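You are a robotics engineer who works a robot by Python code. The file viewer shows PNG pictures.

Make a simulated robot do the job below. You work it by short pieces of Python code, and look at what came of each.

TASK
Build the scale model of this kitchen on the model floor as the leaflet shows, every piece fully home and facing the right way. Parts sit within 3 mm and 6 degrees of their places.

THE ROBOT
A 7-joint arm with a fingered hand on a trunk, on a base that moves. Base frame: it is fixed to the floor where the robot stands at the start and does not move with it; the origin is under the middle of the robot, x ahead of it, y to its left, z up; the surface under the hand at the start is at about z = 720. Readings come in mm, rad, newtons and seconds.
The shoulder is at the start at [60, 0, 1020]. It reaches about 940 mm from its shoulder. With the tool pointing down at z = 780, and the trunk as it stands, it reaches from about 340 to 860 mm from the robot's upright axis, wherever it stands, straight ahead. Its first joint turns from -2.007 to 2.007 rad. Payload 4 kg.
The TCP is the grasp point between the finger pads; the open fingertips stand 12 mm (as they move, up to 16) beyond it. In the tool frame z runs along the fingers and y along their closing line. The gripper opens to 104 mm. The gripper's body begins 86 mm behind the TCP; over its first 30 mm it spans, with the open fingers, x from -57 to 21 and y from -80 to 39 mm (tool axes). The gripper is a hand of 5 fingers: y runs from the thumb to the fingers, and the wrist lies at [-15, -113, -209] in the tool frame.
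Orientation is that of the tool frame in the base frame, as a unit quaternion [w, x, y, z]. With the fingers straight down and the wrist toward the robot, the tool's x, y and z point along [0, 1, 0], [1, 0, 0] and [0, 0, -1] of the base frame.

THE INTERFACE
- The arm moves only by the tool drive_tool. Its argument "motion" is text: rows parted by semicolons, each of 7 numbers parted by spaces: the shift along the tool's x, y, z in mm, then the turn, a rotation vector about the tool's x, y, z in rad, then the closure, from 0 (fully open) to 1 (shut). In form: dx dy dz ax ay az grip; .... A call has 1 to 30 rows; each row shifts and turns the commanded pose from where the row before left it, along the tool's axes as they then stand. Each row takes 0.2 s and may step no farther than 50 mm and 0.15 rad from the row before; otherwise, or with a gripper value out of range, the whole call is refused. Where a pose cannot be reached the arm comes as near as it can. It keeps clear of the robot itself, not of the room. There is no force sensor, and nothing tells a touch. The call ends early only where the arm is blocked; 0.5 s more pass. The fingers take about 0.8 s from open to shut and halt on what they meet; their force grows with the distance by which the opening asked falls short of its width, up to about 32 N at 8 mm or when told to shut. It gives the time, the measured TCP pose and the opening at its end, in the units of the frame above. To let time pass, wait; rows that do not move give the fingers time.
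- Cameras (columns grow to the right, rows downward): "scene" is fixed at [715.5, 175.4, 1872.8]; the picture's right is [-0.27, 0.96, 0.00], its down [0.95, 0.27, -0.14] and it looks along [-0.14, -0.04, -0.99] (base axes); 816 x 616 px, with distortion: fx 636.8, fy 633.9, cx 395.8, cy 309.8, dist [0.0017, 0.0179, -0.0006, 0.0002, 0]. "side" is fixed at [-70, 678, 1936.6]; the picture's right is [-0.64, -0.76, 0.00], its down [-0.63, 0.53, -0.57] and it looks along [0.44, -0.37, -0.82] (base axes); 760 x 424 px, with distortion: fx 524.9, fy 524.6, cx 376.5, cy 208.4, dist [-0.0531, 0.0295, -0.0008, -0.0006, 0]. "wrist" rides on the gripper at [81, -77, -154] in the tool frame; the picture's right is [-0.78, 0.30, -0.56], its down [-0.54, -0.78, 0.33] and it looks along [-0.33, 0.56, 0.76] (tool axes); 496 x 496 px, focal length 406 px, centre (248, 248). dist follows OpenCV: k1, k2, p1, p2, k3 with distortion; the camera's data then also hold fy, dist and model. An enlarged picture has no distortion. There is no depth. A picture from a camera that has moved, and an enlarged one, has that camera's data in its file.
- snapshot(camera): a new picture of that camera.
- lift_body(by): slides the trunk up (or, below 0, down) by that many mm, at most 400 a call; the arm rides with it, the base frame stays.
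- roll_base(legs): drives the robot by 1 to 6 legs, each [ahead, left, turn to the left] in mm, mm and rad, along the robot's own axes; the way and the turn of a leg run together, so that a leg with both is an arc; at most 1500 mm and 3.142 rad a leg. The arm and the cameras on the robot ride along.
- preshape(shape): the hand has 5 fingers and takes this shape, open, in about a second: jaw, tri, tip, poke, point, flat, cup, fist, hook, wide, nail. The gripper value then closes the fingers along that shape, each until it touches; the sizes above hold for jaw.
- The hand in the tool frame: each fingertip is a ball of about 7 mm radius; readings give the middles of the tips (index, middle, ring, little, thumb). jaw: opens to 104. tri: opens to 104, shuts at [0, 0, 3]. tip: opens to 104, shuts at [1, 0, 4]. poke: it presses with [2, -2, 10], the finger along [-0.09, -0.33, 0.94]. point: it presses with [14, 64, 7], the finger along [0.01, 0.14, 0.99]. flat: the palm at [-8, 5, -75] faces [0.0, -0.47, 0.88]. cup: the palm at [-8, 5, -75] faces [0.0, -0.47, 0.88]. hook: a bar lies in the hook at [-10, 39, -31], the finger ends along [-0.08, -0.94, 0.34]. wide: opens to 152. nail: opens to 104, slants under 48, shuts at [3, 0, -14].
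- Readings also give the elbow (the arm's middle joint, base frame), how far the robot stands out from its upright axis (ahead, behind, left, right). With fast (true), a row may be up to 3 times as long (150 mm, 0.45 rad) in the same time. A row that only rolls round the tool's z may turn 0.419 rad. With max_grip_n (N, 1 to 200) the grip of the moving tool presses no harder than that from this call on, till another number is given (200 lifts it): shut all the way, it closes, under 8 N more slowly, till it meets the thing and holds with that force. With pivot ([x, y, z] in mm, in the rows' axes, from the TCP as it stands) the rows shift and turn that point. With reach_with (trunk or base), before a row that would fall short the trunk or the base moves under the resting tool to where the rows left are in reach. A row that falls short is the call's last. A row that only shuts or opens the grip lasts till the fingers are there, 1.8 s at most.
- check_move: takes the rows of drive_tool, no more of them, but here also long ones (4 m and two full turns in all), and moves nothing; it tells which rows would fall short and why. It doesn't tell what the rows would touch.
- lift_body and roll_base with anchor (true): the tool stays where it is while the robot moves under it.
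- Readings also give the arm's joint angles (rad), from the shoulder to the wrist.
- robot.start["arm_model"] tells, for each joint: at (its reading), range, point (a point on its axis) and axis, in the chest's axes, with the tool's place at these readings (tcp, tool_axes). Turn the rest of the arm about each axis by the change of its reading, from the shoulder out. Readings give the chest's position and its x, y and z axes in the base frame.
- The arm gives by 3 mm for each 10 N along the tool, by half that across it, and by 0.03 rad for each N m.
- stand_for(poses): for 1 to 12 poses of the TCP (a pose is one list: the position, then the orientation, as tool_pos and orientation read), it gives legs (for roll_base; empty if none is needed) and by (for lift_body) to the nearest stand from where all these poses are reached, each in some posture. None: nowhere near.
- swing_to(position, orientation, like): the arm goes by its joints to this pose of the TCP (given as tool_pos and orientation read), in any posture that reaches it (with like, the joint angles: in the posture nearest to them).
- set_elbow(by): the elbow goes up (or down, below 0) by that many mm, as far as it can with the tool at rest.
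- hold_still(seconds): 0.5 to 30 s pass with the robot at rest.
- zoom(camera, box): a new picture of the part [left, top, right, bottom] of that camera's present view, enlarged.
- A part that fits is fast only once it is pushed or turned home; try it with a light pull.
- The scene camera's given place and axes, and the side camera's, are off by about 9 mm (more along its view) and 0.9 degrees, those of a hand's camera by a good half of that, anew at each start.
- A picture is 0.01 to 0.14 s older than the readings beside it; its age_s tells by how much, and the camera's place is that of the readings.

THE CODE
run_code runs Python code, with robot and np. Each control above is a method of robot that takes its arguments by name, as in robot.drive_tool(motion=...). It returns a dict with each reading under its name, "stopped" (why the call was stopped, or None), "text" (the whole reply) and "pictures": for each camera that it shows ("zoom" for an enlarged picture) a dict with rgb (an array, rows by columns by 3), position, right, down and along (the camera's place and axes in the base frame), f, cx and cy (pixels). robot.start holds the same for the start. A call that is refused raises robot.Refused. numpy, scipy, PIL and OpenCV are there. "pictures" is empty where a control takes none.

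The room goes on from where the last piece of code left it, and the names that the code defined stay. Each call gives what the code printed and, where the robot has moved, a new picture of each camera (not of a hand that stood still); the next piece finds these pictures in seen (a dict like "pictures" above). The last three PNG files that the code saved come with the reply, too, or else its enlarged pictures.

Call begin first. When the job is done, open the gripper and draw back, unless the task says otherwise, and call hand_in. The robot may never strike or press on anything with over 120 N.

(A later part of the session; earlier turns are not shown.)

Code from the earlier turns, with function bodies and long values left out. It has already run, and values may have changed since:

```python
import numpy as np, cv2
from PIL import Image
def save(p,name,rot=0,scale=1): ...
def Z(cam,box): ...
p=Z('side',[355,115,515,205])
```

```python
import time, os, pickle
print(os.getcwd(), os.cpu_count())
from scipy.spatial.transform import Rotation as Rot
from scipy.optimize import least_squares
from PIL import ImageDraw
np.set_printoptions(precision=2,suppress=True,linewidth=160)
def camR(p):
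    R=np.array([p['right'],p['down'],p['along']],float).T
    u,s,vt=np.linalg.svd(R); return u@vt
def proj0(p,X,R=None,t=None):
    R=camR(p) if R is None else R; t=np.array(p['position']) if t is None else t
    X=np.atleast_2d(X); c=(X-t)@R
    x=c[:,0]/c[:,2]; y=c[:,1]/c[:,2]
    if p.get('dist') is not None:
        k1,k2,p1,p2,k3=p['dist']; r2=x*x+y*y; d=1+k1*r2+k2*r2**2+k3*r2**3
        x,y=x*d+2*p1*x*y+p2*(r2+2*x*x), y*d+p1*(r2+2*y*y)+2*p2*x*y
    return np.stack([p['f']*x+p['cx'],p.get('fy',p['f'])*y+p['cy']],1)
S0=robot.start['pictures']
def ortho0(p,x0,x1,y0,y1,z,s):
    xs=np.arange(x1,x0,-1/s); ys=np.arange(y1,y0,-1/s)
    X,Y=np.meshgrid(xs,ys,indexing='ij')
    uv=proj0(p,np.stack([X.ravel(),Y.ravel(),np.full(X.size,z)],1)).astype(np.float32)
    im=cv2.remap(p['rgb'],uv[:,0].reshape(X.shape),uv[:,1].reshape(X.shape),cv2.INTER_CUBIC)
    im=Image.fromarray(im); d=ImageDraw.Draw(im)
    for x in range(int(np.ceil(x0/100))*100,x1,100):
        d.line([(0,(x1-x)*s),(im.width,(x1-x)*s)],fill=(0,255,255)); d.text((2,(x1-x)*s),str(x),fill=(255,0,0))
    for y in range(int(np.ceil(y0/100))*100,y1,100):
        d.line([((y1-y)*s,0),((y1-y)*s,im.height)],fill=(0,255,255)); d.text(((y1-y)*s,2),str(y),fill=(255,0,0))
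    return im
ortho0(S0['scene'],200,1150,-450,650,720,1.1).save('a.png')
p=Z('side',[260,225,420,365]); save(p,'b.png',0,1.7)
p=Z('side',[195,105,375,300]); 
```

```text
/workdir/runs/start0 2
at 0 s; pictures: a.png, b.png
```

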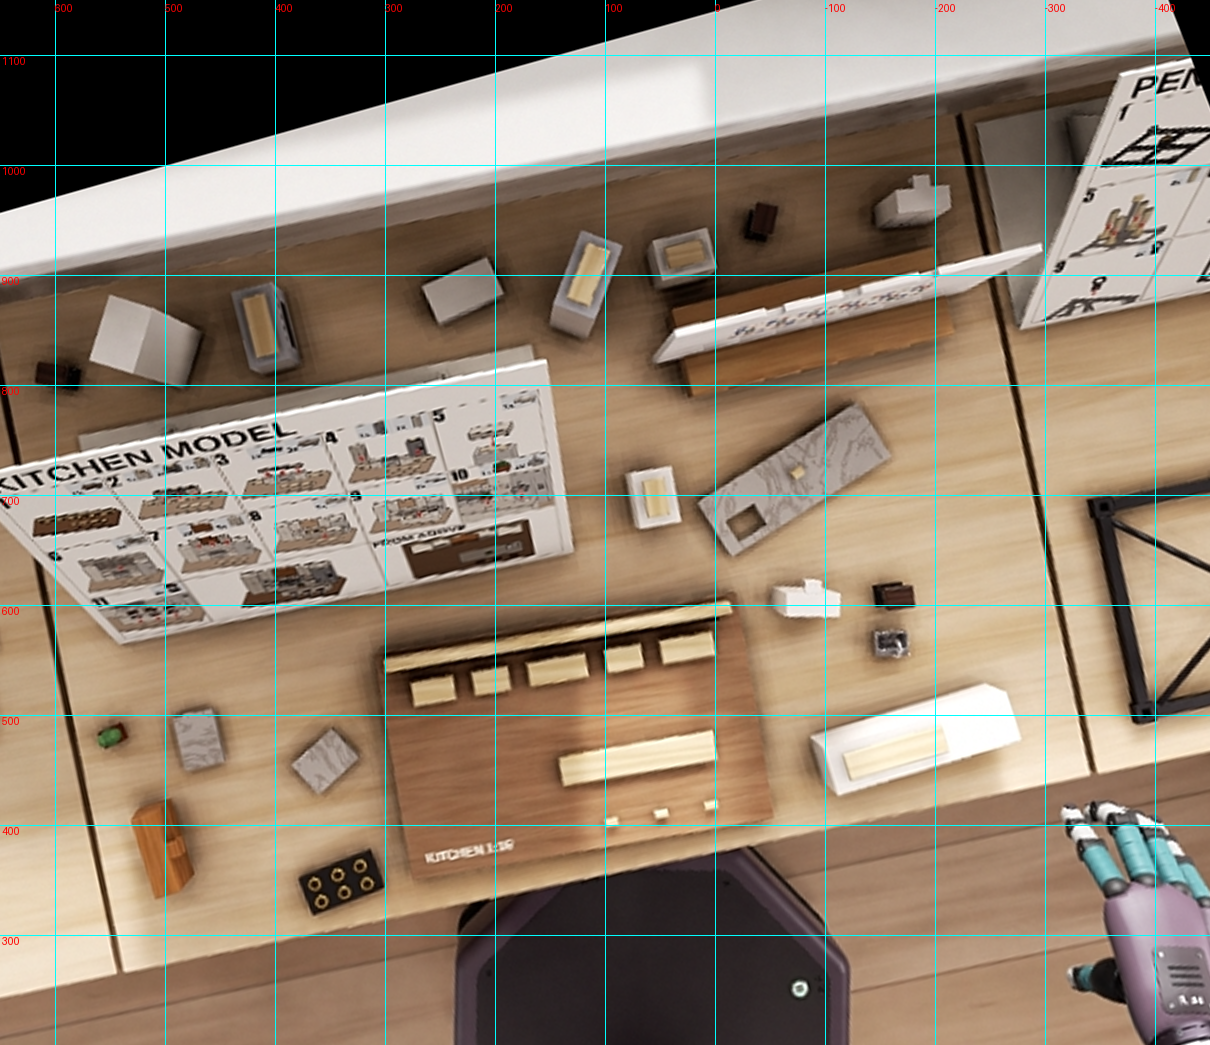

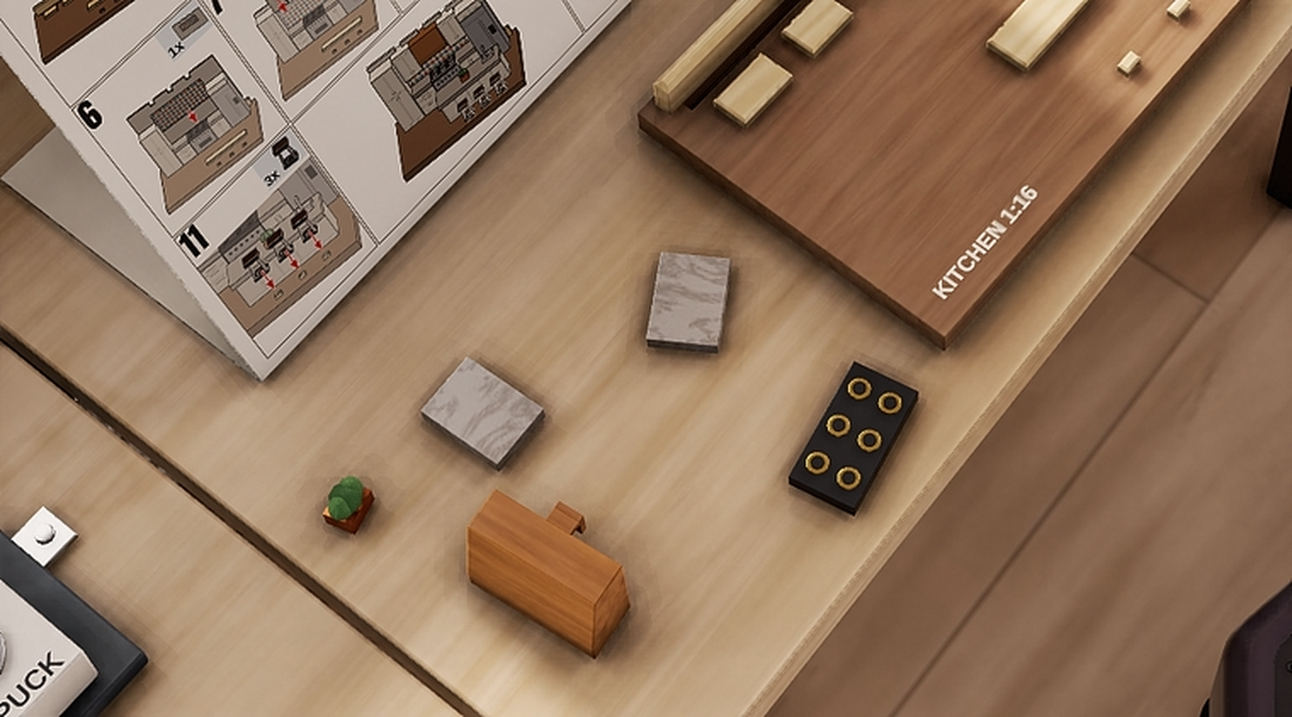

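```python
lib=r'''
import numpy as np, cv2, pickle, time
from PIL import Image, ImageDraw
from scipy.spatial.transform import Rotation as Rot
from scipy.optimize import least_squares
def q2R(q): return Rot.from_quat([q[1],q[2],q[3],q[0]]).as_matrix()
def R2q(R):
    q=Rot.from_matrix(R).as_quat(); return [float(q[3]),float(q[0]),float(q[1]),float(q[2])]
def rv(v): return Rot.from_rotvec(v).as_matrix()
def Rz(deg): return rv([0,0,np.radians(deg)])
def Rdown(yaw):
    return Rz(yaw)@np.array([[0,1,0],[1,0,0],[0,0,-1.]])
def yawof(R): return np.degrees(np.arctan2(R[1,1],R[0,1]))
AM=robot.start['arm_model']
_at=np.array(AM['at']); _pt=np.array(AM['point']); _ax=np.array(AM['axis']); _ax/=np.linalg.norm(_ax,axis=1)[:,None]
_rg=np.array(AM['range']); _tcp=np.array(AM['tcp']); _TR=np.array(AM['tool_axes']).T
def fk(q):
    R=np.eye(3); t=np.zeros(3); pts=[]
    for i in range(7):
        pts.append(R@_pt[i]+t)
        Ri=rv(_ax[i]*(q[i]-_at[i])); ti=_pt[i]-Ri@_pt[i]
        t=R@ti+t; R=R@Ri
    return R@_tcp+t, R@_TR, np.array(pts)
class St: pass
try: st
except NameError:
    st=St(); st.r=robot.start; st.p=np.array(robot.start['tool_pos'],float); st.R=q2R(robot.start['orientation']); st.g=0.0
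def meas(r=None):
    r=r or st.r
    return np.array(r['tool_pos'],float), q2R(r['orientation'])
def sync():
    st.p,st.R=meas()
def mkrows(wps,p0=None,R0=None,step=40,astep=0.12):
    p=st.p.copy() if p0 is None else p0; R=st.R.copy() if R0 is None else R0; rows=[]
    for w in wps:
        p1,R1,g=w[:3]; s=w[3] if len(w)>3 else step
        p1=np.array(p1,float); d=p1-p; a=Rot.from_matrix(R.T@R1).as_rotvec()
        n=max(1,int(np.ceil(max(np.linalg.norm(d)/s,np.linalg.norm(a)/astep)-1e-9)))
        for i in range(n):
            rows.append(list(R.T@d/n)+list(a/n)+[g]); R=R@rv(a/n)
        p=p1; R=R1
    return rows,p,R
def fmt(rows): return '; '.join(' '.join(('%.3f'%v if i<3 else '%.5f'%v) for i,v in enumerate(r)) for r in rows)
def rep(tag=''):
    p,R=meas(); e=np.degrees(Rot.from_matrix(R@st.R.T).as_rotvec())
    print(tag,'t=%.0f'%st.r['time'],'pos',p,'err',p-st.p,'aerr',e,'yaw %.1f'%yawof(R),'w',st.r['gripper_width'],'q',np.array(st.r['joint angles']),('STOP '+str(st.r['stopped'])) if st.r['stopped'] else '')
class Stop(Exception): pass
def drive(wps,step=40,astep=0.12,quiet=False,**kw):
    rows,p,R=mkrows(wps,step=step,astep=astep)
    for i in range(0,len(rows),30):
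        st.r=robot.drive_tool(motion=fmt(rows[i:i+30]),**kw)
        if st.r['stopped']:
            st.g=rows[i:i+30][-1][6]; print(st.r['text']); sync(); raise Stop(st.r['stopped'])
    st.p,st.R,st.g=p,R,rows[-1][6]
    if not quiet: rep()
    return st.r
def go(p=None,R=None,g=None,**kw):
    p=st.p if p is None else p; R=st.R if R is None else (Rdown(R) if np.isscalar(R) else R); g=st.g if g is None else g
    return drive([(p,R,g)],**kw)
def rel(dx=0,dy=0,dz=0,**kw): return go(st.p+np.array([dx,dy,dz],float),**kw)
def check(wps):
    rows,p,R=mkrows(wps,step=150,astep=0.45)
    r=robot.check_move(motion=fmt(rows)); print(r['text']); return r
'''
open('lib.py','w').write(lib); exec(lib)
def ray0(p,uv):
    uv=np.array(uv,float)
    if p.get('dist') is not None:
        K=np.array([[p['f'],0,p['cx']],[0,p.get('fy',p['f']),p['cy']],[0,0,1]])
        x,y=cv2.undistortPoints(uv.reshape(1,1,2),K,np.array(p['dist']))[0,0]
    else: x,y=(uv[0]-p['cx'])/p['f'],(uv[1]-p['cy'])/p['f']
    d=camR(p)@np.array([x,y,1]); return np.array(p['position']),d/np.linalg.norm(d)
def tri(rays):
    A=np.zeros((3,3)); b=np.zeros(3)
    for o,d in rays:
        M=np.eye(3)-np.outer(d,d); A+=M; b+=M@o
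    X=np.linalg.solve(A,b); return X,[float(np.round(np.linalg.norm(np.cross(X-o,d)),2)) for o,d in rays]
for n,a,b in [('leaf TL',(677,481),(194,211)),('leaf TR',(369,457),(320,106)),('leaf BL',(615,376),(265,299)),('leaf BR',(382,360),(368,198)),('wall TL',(315,443),(343,103)),('wall TR',(108,445),(401,51)),('floor FL',(501,226),(398,293))]:
    print(n,tri([ray0(S0['scene'],a),ray0(S0['side'],b)]))
print(fk(robot.start['joint angles'])[:2])
r=check([([520,60,960],Rdown(0),0)])
```

```text
leaf TL (array([709.84, 566.35, 977.23]), [8.1, 8.1])
leaf TR (array([792.68, 153.28, 978.02]), [8.3, 8.3])
leaf BL (array([557.5, 532.8, 721.3]), [10.88, 10.88])
leaf BR (array([642.61, 122.11, 702.1 ]), [9.54, 9.54])
wall TL (array([799.7 ,  73.06, 933.85]), [6.79, 6.79])
wall TR (array([ 890.84, -225.07,  901.41]), [4.16, 4.16])
floor FL (array([346.76, 267.29, 733.32]), [8.84, 8.84])
(array([ 418.75, -232.08,  -67.69]), array([[ 0.,  1.,  0.],
       [ 1., -0.,  0.],
       [ 0.,  0., -1.]]))
every row is in reach
fingertips at the last pose, as now bent (base frame): [[577.0, 67.0, 958.0], [578.0, 50.0, 957.0], [578.0, 33.0, 961.0], [576.0, 18.0, 980.0], [460.0, 61.0, 959.0]]
at 0 s; pictures: scene, wrist, side
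```

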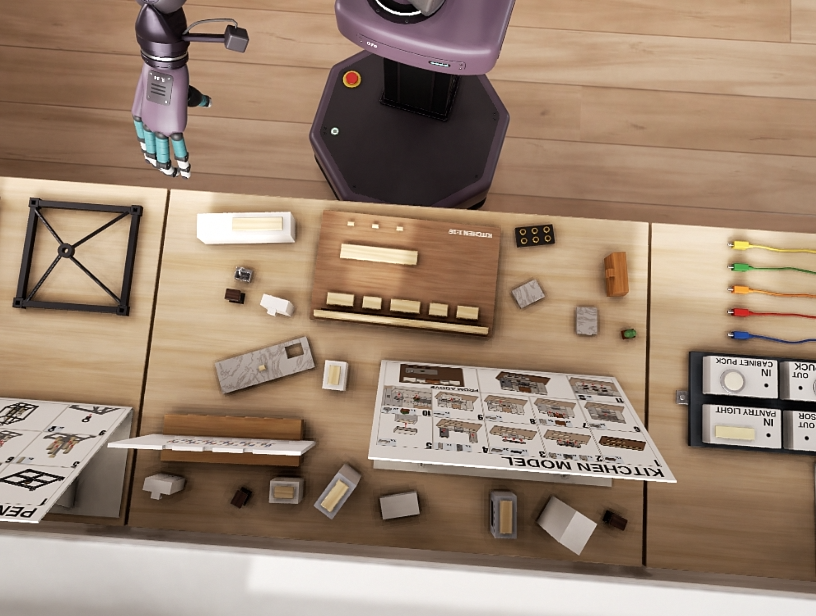

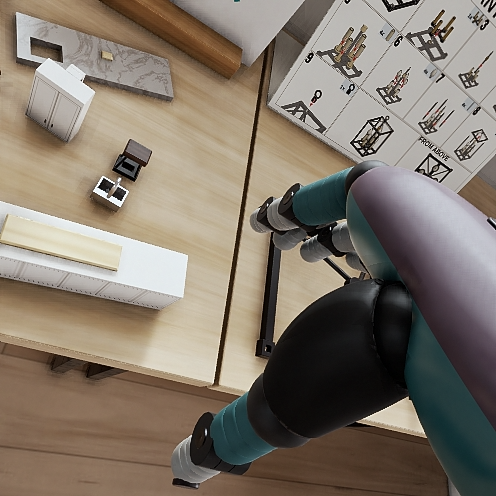

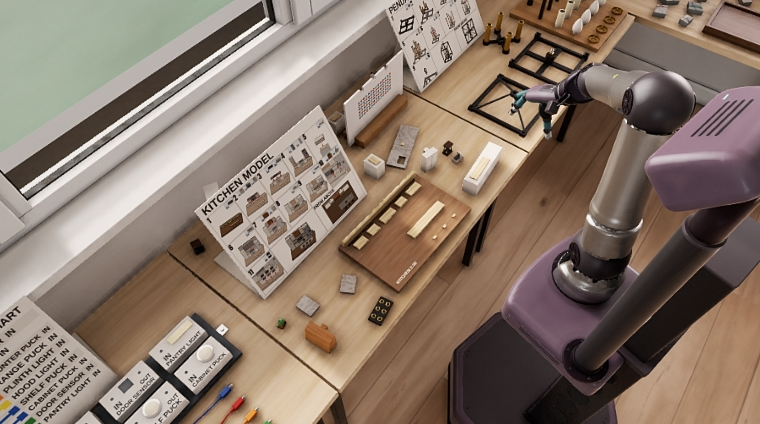

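```python
t0=time.time()
go([450,60,930],0)
print(time.time()-t0, st.r['pictures'].keys()); print(st.r['text'])
t0=time.time()
p=Z('wrist',[0,0,248,248]); print(time.time()-t0, p['rgb'].shape,{a:b for a,b in p.items() if a!='rgb'})
p2=robot.snapshot(camera='wrist')['pictures']['wrist']; print({a:b for a,b in p2.items() if a!='rgb'})
```

```text
t=5 pos [447.8  61.1 930.1] err [-2.2  1.1  0.1] aerr [-0.08 -0.08 -0.08] yaw -0.1 w 103.7 q [-1.54  0.54 -1.63  2.25 -1.92 -0.51  2.24] 
3.265200138092041 dict_keys([])
time: 4.7
tool_pos: [447.8, 61.1, 930.1]
orientation: [0.001, 0.708, 0.707, 0.0]
gripper_width: 103.7
shape: jaw
fingertips: [[6.6, 58.5, 3.7], [-10.7, 59.4, 4.1], [-28.1, 59.0, 0.8], [-42.7, 57.2, -19.1], [0.4, -59.0, 2.2]]
joint angles: [-1.538, 0.539, -1.627, 2.246, -1.918, -0.511, 2.239]
elbow: [64.6, 179.8, 1319.6]
joints allow a turn about the tool's z of: [0.524, -6.109]
trunk travel left (down, up): [-600.0, 390.0]
robot x, y, heading: [-0.2, 1.6, -0.001]
stands out: [524.0, 276.0, 276.0, 276.0]
chest position: [0.5, 2.1, 1021.1]
chest axes: [[1.0, 0.0, -0.0007], [0.0, 1.0, -0.0013], [0.0007, 0.0013, 1.0]]
1.31956148147583 (496, 496, 3) {'position': array([ 371.3,  143. , 1085.1]), 'right': array([ 0.3 , -0.78,  0.56]), 'down': array([-0.78, -0.53, -0.33]), 'along': array([ 0.55, -0.34, -0.76]), 'f': 812.0, 'cx': 496.0, 'cy': 496.0, 'age_s': 0.026}
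{'position': array([ 371.3,  143. , 1085.1]), 'right': array([ 0.3 , -0.78,  0.56]), 'down': array([-0.78, -0.53, -0.33]), 'along': array([ 0.55, -0.34, -0.76]), 'f': 406.0, 'cx': 248.0, 'cy': 248.0, 'age_s': 0.026}
at 5 s; pictures: scene, wrist, side, 021_zoom.png
```

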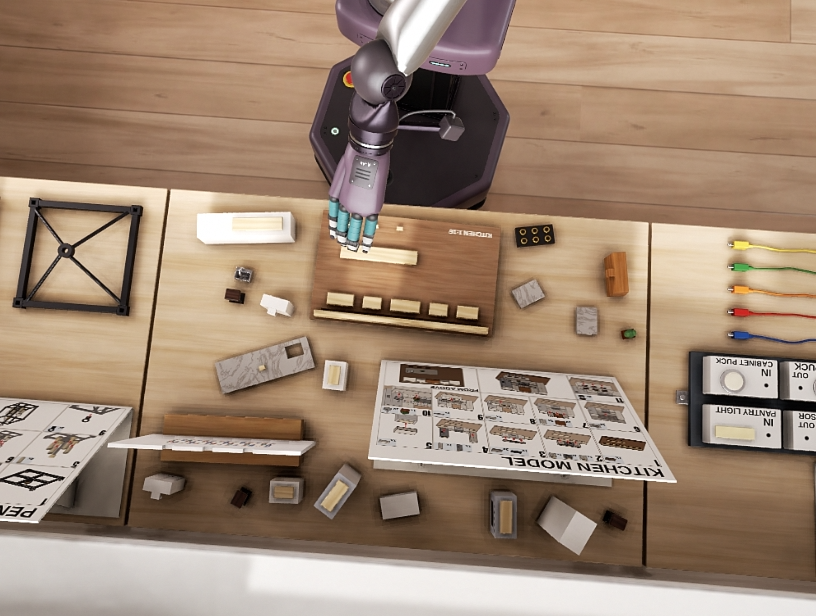

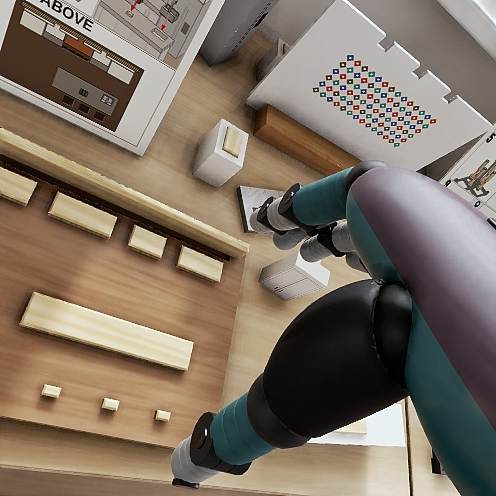

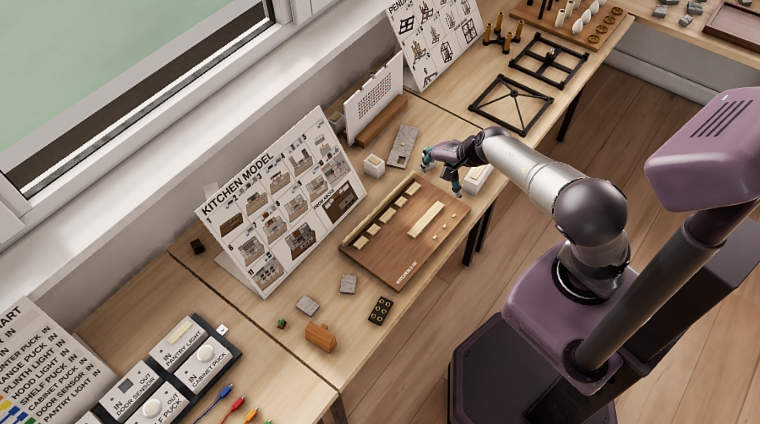

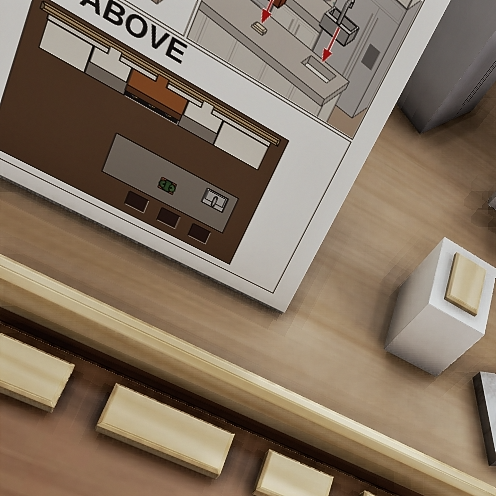

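```python
lib2=r'''
def Z(cam,box):
    p=robot.zoom(camera=cam,box=[float(b) for b in box])['pictures']['zoom']; p['cam']=cam
    if cam=='wrist': p['r']={k:v for k,v in st.r.items() if k not in('pictures','text')}
    return p
def snap(cam):
    p=robot.snapshot(camera=cam)['pictures'][cam]; p['cam']=cam
    if cam=='wrist': p['r']={k:v for k,v in st.r.items() if k not in('pictures','text')}
    return p
def mosaic(cam,box,nx,ny):
    x0,y0,x1,y1=box; w=(x1-x0)/nx; h=(y1-y0)/ny; T=[]
    for j in range(ny):
        for i in range(nx): T.append(Z(cam,[x0+i*w,y0+j*h,x0+(i+1)*w,y0+(j+1)*h]))
    return T
def join(T,nx,ny):
    p=dict(T[0]); p['rgb']=np.vstack([np.hstack([T[j*nx+i]['rgb'] for i in range(nx)]) for j in range(ny)]); return p
def wview():
    return join(mosaic('wrist',[0,0,496,496],2,2),2,2)
def save(p,name,rot=0,scale=1):
    im=Image.fromarray(p['rgb'] if isinstance(p,dict) else p)
    if rot: im=im.rotate(rot,expand=True,resample=Image.BICUBIC)
    if scale!=1: im=im.resize((int(im.width*scale),int(im.height*scale)),Image.LANCZOS)
    im.save(name)
def sheet(ims,name,cols=3,w=None):
    ims=[i['rgb'] if isinstance(i,dict) else np.array(i) for i in ims]
    if w: ims=[cv2.resize(i,(w,int(i.shape[0]*w/i.shape[1])),interpolation=cv2.INTER_AREA if w<i.shape[1] else cv2.INTER_CUBIC) for i in ims]
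    H=max(i.shape[0] for i in ims); W=max(i.shape[1] for i in ims); cols=min(cols,len(ims)); rows=(len(ims)+cols-1)//cols
    o=np.zeros((rows*H,cols*W,3),np.uint8)
    for k,i in enumerate(ims): o[k//cols*H:k//cols*H+i.shape[0],k%cols*W:k%cols*W+i.shape[1]]=i
    Image.fromarray(o).save(name)
'''
open('lib2.py','w').write(lib2); exec(lib2)
V=[wview()]
for p,y in [([480,180,900],0),([500,230,900],35),([480,120,880],60),([500,200,900],90),([470,130,860],25),([460,330,900],20)]:
    go(p,y); V.append(wview())
sheet(V[1:],'a.png',3,420)
```

```text
t=6 pos [479.1 179.8 898.6] err [-0.9 -0.2 -1.4] aerr [-0.24  0.24  0.  ] yaw -0.0 w 103.7 q [-1.57  0.82 -1.42  2.07 -1.87 -0.53  2.6 ] 
 t=8 pos [499.1 230.1 900.3] err [-0.9  0.1  0.3] aerr [-0.2   0.11  0.13] yaw 35.1 w 103.7 q [-1.26  0.64 -1.1   1.94 -1.7  -0.65  1.83] 
 t=9 pos [477.6 119.9 882.2] err [-2.4 -0.1  2.2] aerr [-0.25 -0.05 -0.02] yaw 60.0 w 103.6 q [-0.85  0.61 -1.02  2.   -1.71 -1.06  1.13] 
 t=11 pos [500.2 199.5 900.8] err [ 0.2 -0.5  0.8] aerr [-0.34  0.11  0.11] yaw 90.1 w 103.6 q [-0.81  0.72 -0.88  1.67 -1.88 -1.31  1.05] 
 t=13 pos [469.3 129.1 861.5] err [-0.7 -0.9  1.5] aerr [0.03 0.25 0.16] yaw 25.2 w 103.6 q [-1.12  0.58 -1.08  2.18 -1.44 -0.59  1.5 ] 
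 t=15 pos [461.1 330.7 897.8] err [ 1.1  0.7 -2.2] aerr [-0.2  -0.28  0.11] yaw 20.1 w 103.6 q [-1.64  0.81 -1.23  1.87 -1.94 -0.52  2.62]
at 15 s; pictures: scene, wrist, side, a.png
```

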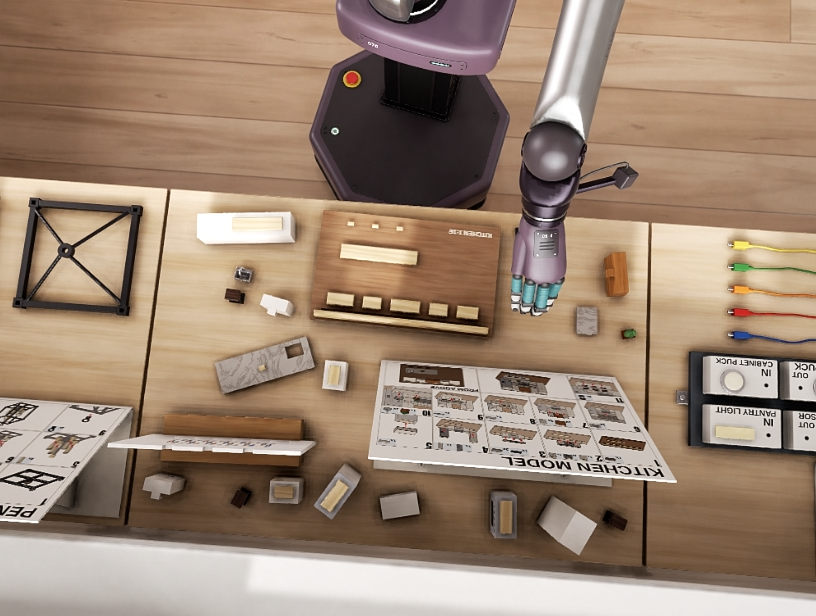

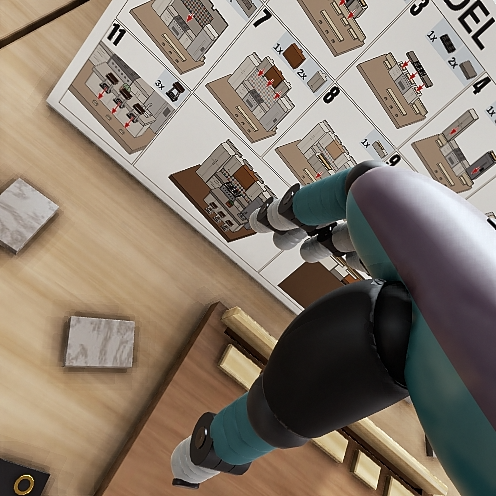

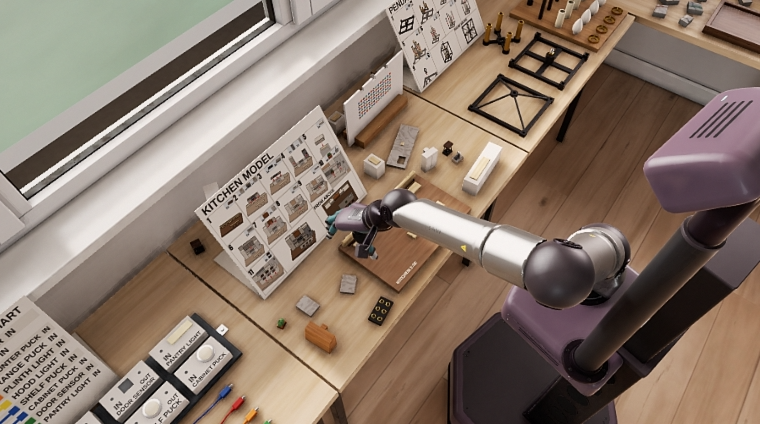

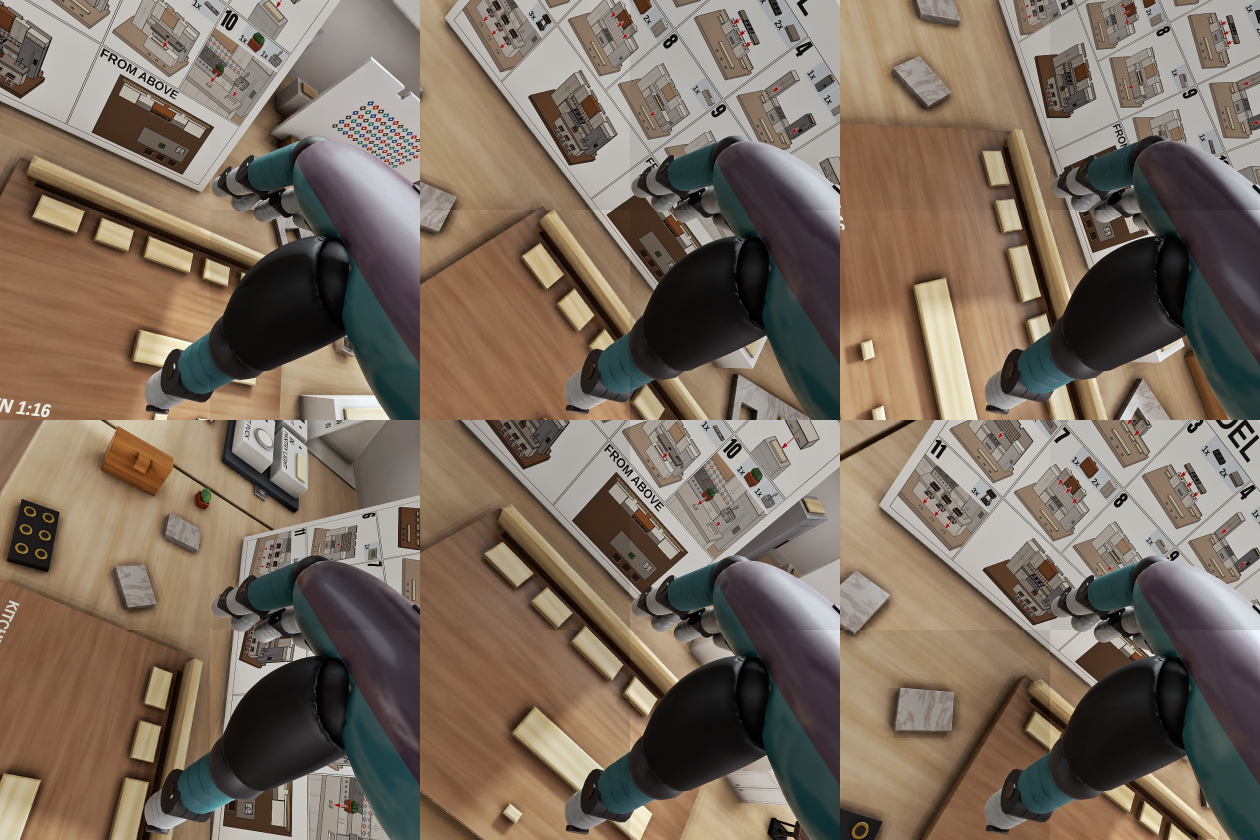

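```python
CMDS=[([450,60,930],0),([480,180,900],0),([500,230,900],35),([480,120,880],60),([500,200,900],90),([470,130,860],25),([460,330,900],20)]
L=[]
L.append(join(mosaic('wrist',[50,30,270,250],2,2),2,2))
for p,y in [([500,330,1000],15),([560,150,900],20),([560,0,930],10),([560,-80,900],60),([520,-40,900],120),([480,-200,950],30)]:
    go(p,y); V.append(wview()); CMDS.append((p,y))
    if len(V) in (8,9): L.append(join(mosaic('wrist',[30,0,330,300],3,3),3,3))
SC=join(mosaic('scene',[90,180,690,630-15],1,1),1,1)
sheet(V[7:],'a.png',3,420)
save(L[1],'b.png',35,0.7); save(L[2],'c.png',35,0.7)
```

```text
t=17 pos [500.1 330.6 998.9] err [ 0.1  0.6 -1.1] aerr [-0.14 -0.18  0.21] yaw 15.2 w 103.6 q [-1.62  0.83 -1.45  1.64 -2.16 -0.8   2.88] 
 t=18 pos [559.9 151.7 900.9] err [-0.1  1.7  0.9] aerr [0.   0.   0.11] yaw 20.1 w 103.6 q [-1.03  0.67 -1.04  1.86 -1.75 -0.6   1.98] 
 t=20 pos [557.8   1.9 930.2] err [-2.2  1.9  0.2] aerr [-0.09  0.07  0.14] yaw 10.1 w 103.6 q [-0.8   0.6  -1.15  1.9  -1.8  -0.71  1.89] 
 t=22 pos [559.6 -80.1 899.7] err [-0.4 -0.1 -0.3] aerr [-0.05  0.25  0.09] yaw 60.1 w 103.6 q [-0.18  0.79 -0.86  1.55 -1.87 -1.38  1.05] 
 t=25 pos [519.6 -38.2 899.7] err [-0.4  1.8 -0.3] aerr [-0.08 -0.14  0.02] yaw 120.0 w 103.6 q [-0.19  0.86 -0.73  1.33 -2.29 -1.75  0.42] 
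 t=28 pos [ 478.3 -199.3  952.1] err [-1.7  0.7  2.1] aerr [-0.1   0.06  0.16] yaw 30.2 w 103.6 q [-0.12  0.62 -1.1   1.76 -1.87 -1.31  1.21]
at 28 s; pictures: scene, wrist, side, a.png, b.png, c.png
```

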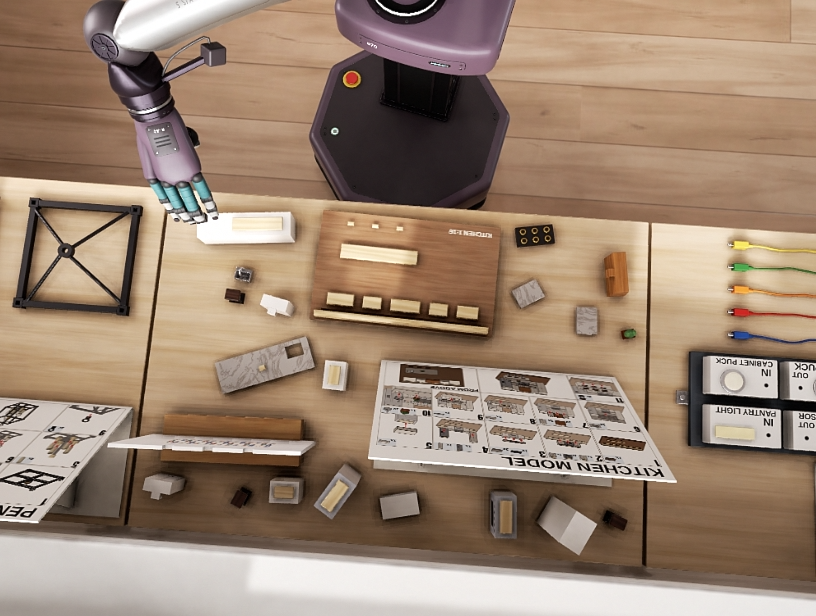

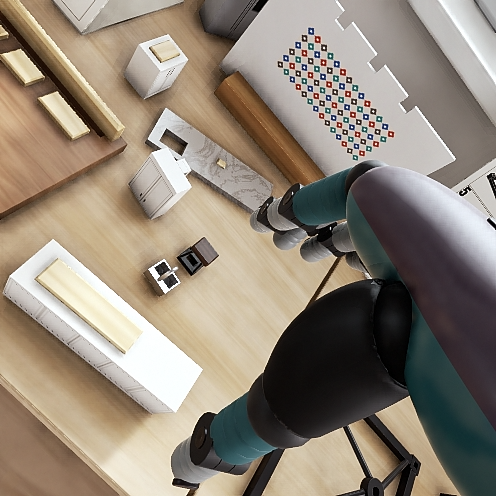

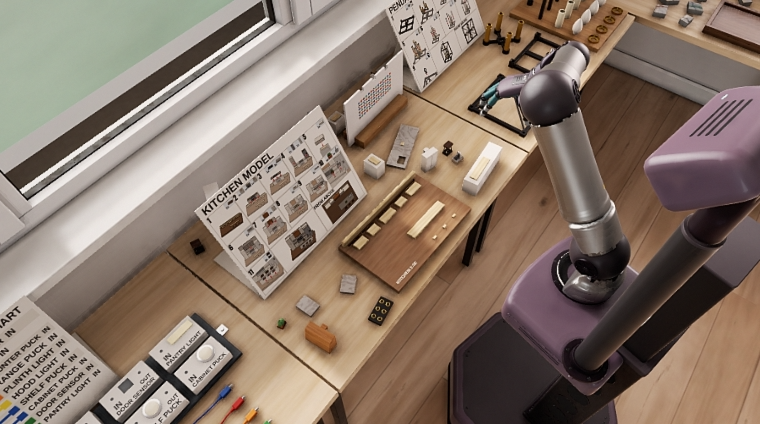

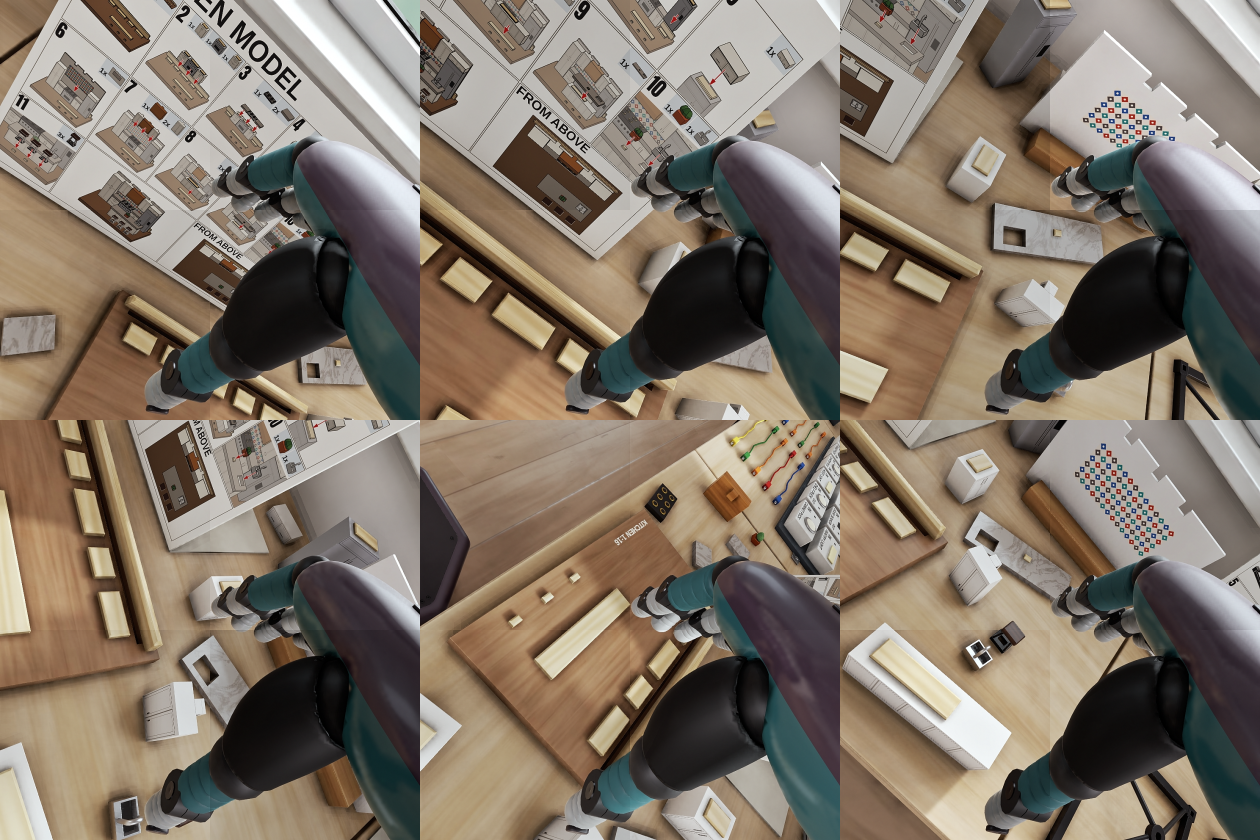

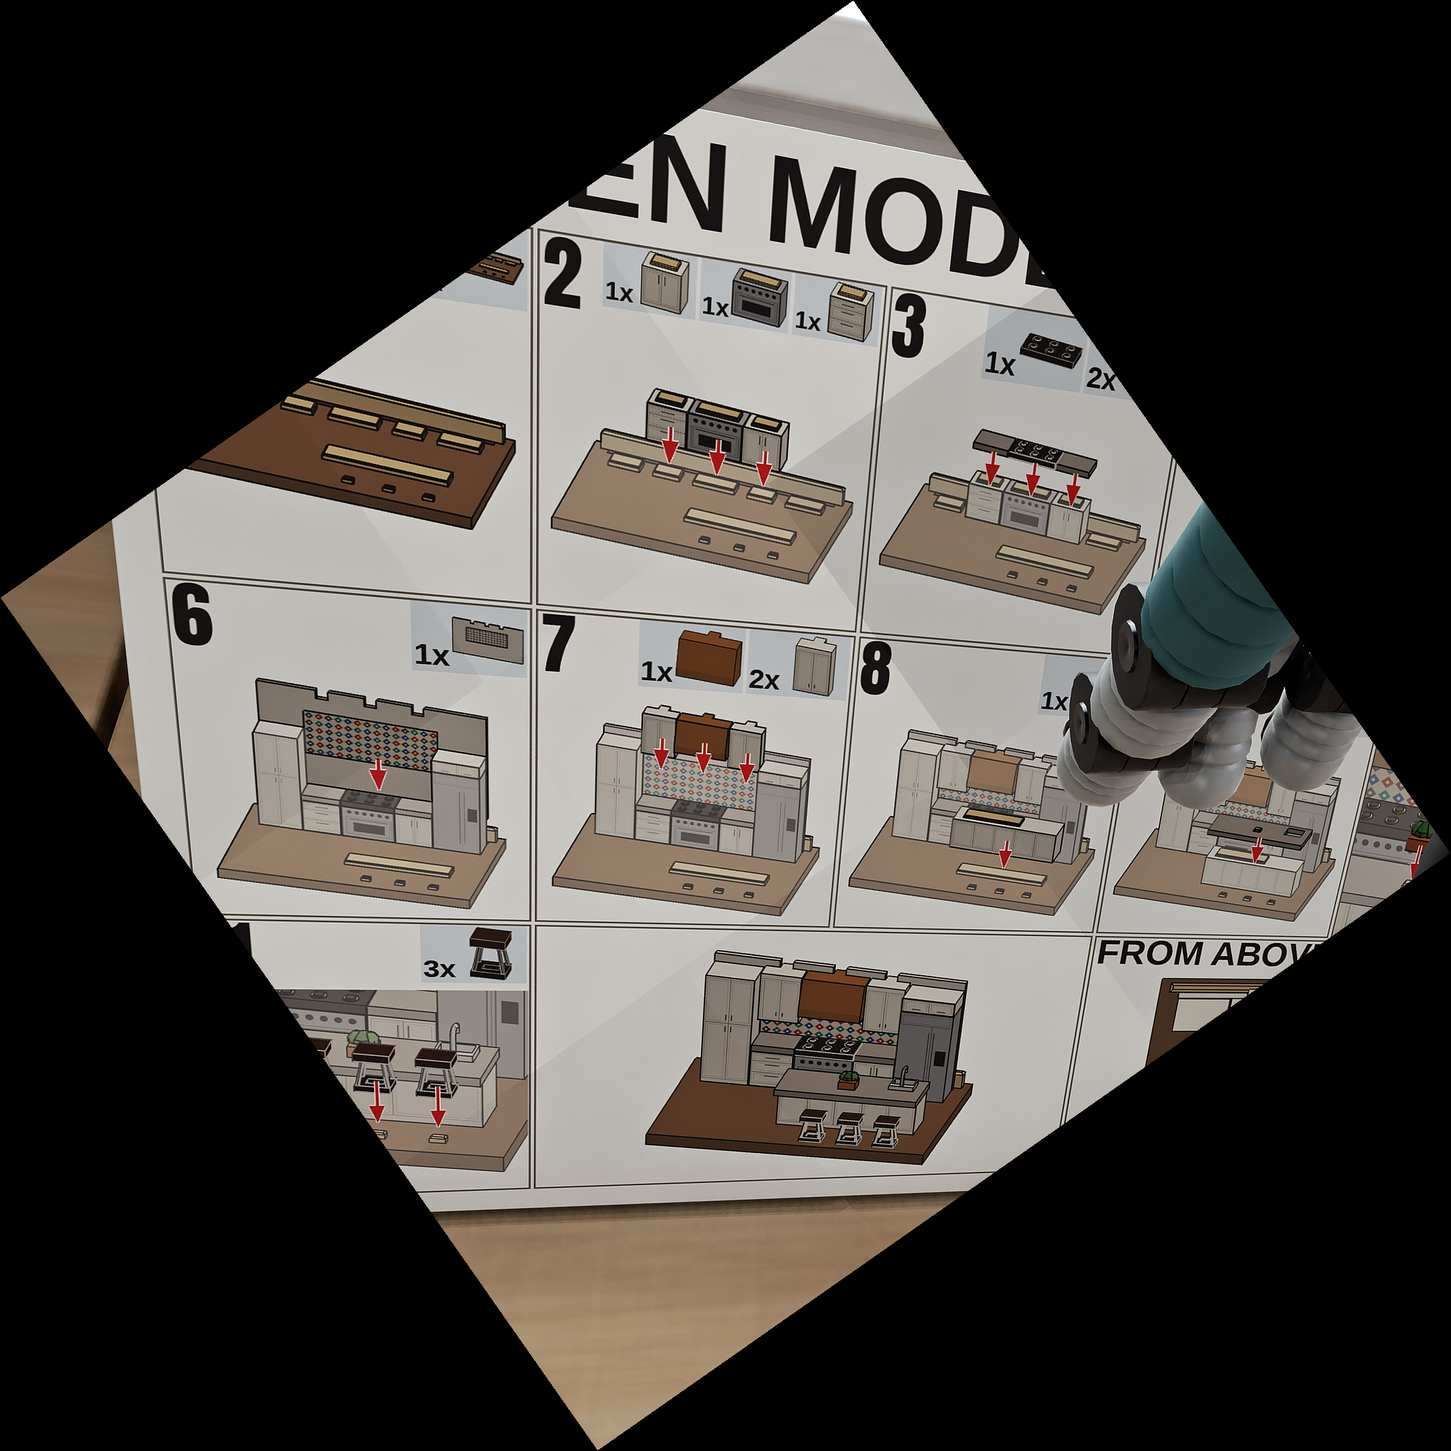

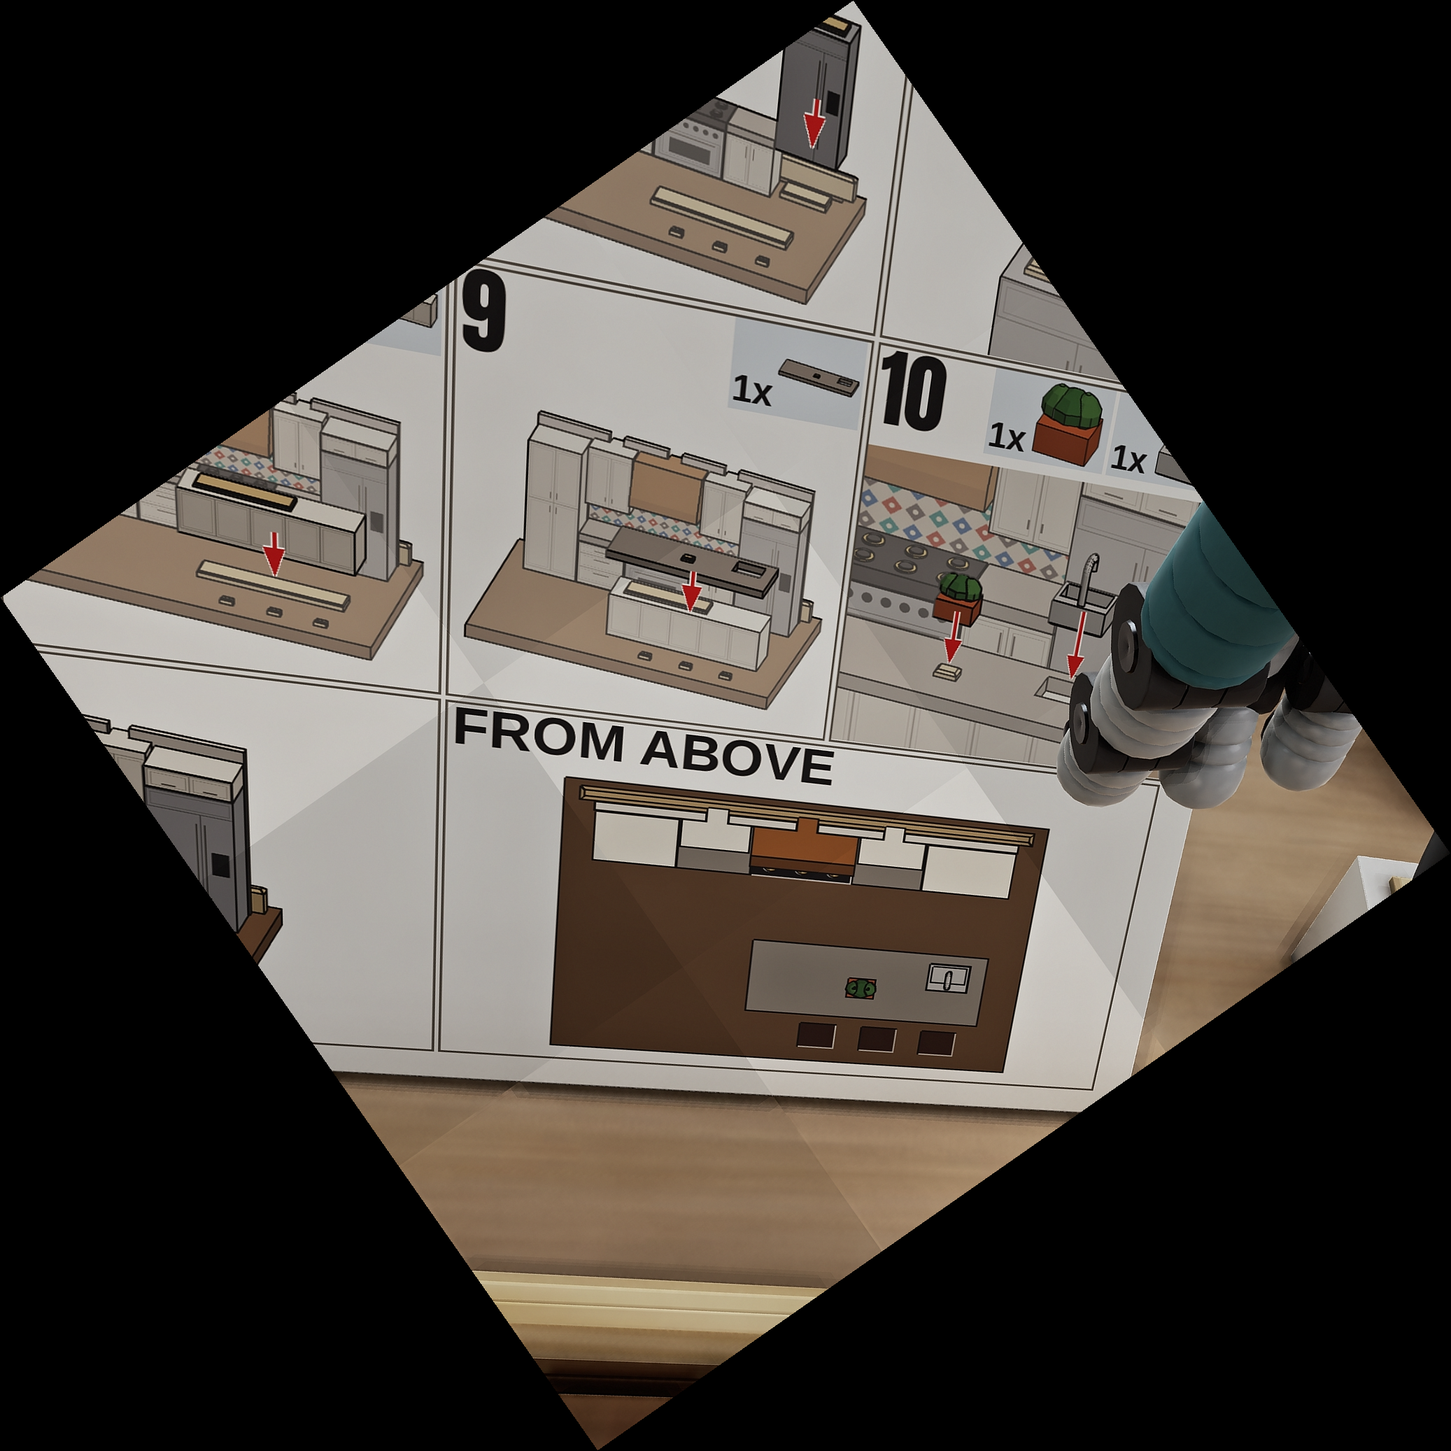

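```python
lib3=r'''
def merge(T,f=None):
    f=f or T[0]['f']
    xs=[];ys=[]
    for t in T:
        h,w=t['rgb'].shape[:2]; xs+=[(-t['cx'])/t['f'],(w-t['cx'])/t['f']]; ys+=[-t['cy']/t['f'],(h-t['cy'])/t['f']]
    cx=-min(xs)*f; cy=-min(ys)*f; W=int((max(xs)-min(xs))*f); H=int((max(ys)-min(ys))*f)
    acc=np.zeros((H,W,3),np.float32); ws=np.zeros((H,W),np.float32)
    for t in T:
        s=f/t['f']; M=np.array([[s,0,cx-0.5-s*(t['cx']-0.5)],[0,s,cy-0.5-s*(t['cy']-0.5)]])
        h,w=t['rgb'].shape[:2]
        wt=np.minimum.outer(np.minimum(np.arange(h)+1,h-np.arange(h)),np.minimum(np.arange(w)+1,w-np.arange(w))).astype(np.float32).clip(0,30)
        a=cv2.warpAffine(t['rgb'],M,(W,H),flags=cv2.INTER_CUBIC,borderMode=cv2.BORDER_REPLICATE).astype(np.float32); b=cv2.warpAffine(wt,M,(W,H))
        acc+=a*b[...,None]; ws+=b
    p=dict(T[0]); p.update(rgb=(acc/np.maximum(ws,1e-6)[...,None]).clip(0,255).astype(np.uint8),f=f,cx=cx,cy=cy); return p
def tiles(cam,box,zm):
    W,H={'scene':(816,616),'side':(760,424),'wrist':(496,496)}[cam]
    w,h=W/zm,H/zm; x0,y0,x1,y1=box
    nx=max(1,int(np.ceil((x1-x0-6)/(w-6)))); ny=max(1,int(np.ceil((y1-y0-6)/(h-6))))
    xs=np.linspace(x0,x1-w,nx) if nx>1 else [(x0+x1-w)/2]; ys=np.linspace(y0,y1-h,ny) if ny>1 else [(y0+y1-h)/2]
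    return merge([Z(cam,[x,y,x+w,y+h]) for y in np.clip(ys,0,H-h) for x in np.clip(xs,0,W-w)])
'''
open('lib3.py','w').write(lib3); exec(lib3)
go([400,-260,950],0); V.append(wview()); CMDS.append(([400,-260,950],0))
SC=tiles('scene',[90,185,690,580],4); SD=tiles('side',[170,40,530,365],4)
print(SC['rgb'].shape,SD['rgb'].shape,SC['f'],SD['f'])
pickle.dump((V,CMDS,SC,SD),open('cal.pkl','wb'))
save(SD,'a.png',0,0.6)
```

```text
t=30 pos [ 399.1 -261.2  951. ] err [-0.9 -1.2  1. ] aerr [ 0.24 -0.08  0.16] yaw 0.2 w 103.6 q [-0.17  0.52 -1.31  1.98 -1.83 -1.1   1.39] 
(1569, 2381, 3) (1286, 1431, 3) 2519.6 2053.0
at 30 s; pictures: scene, wrist, side, a.png
```

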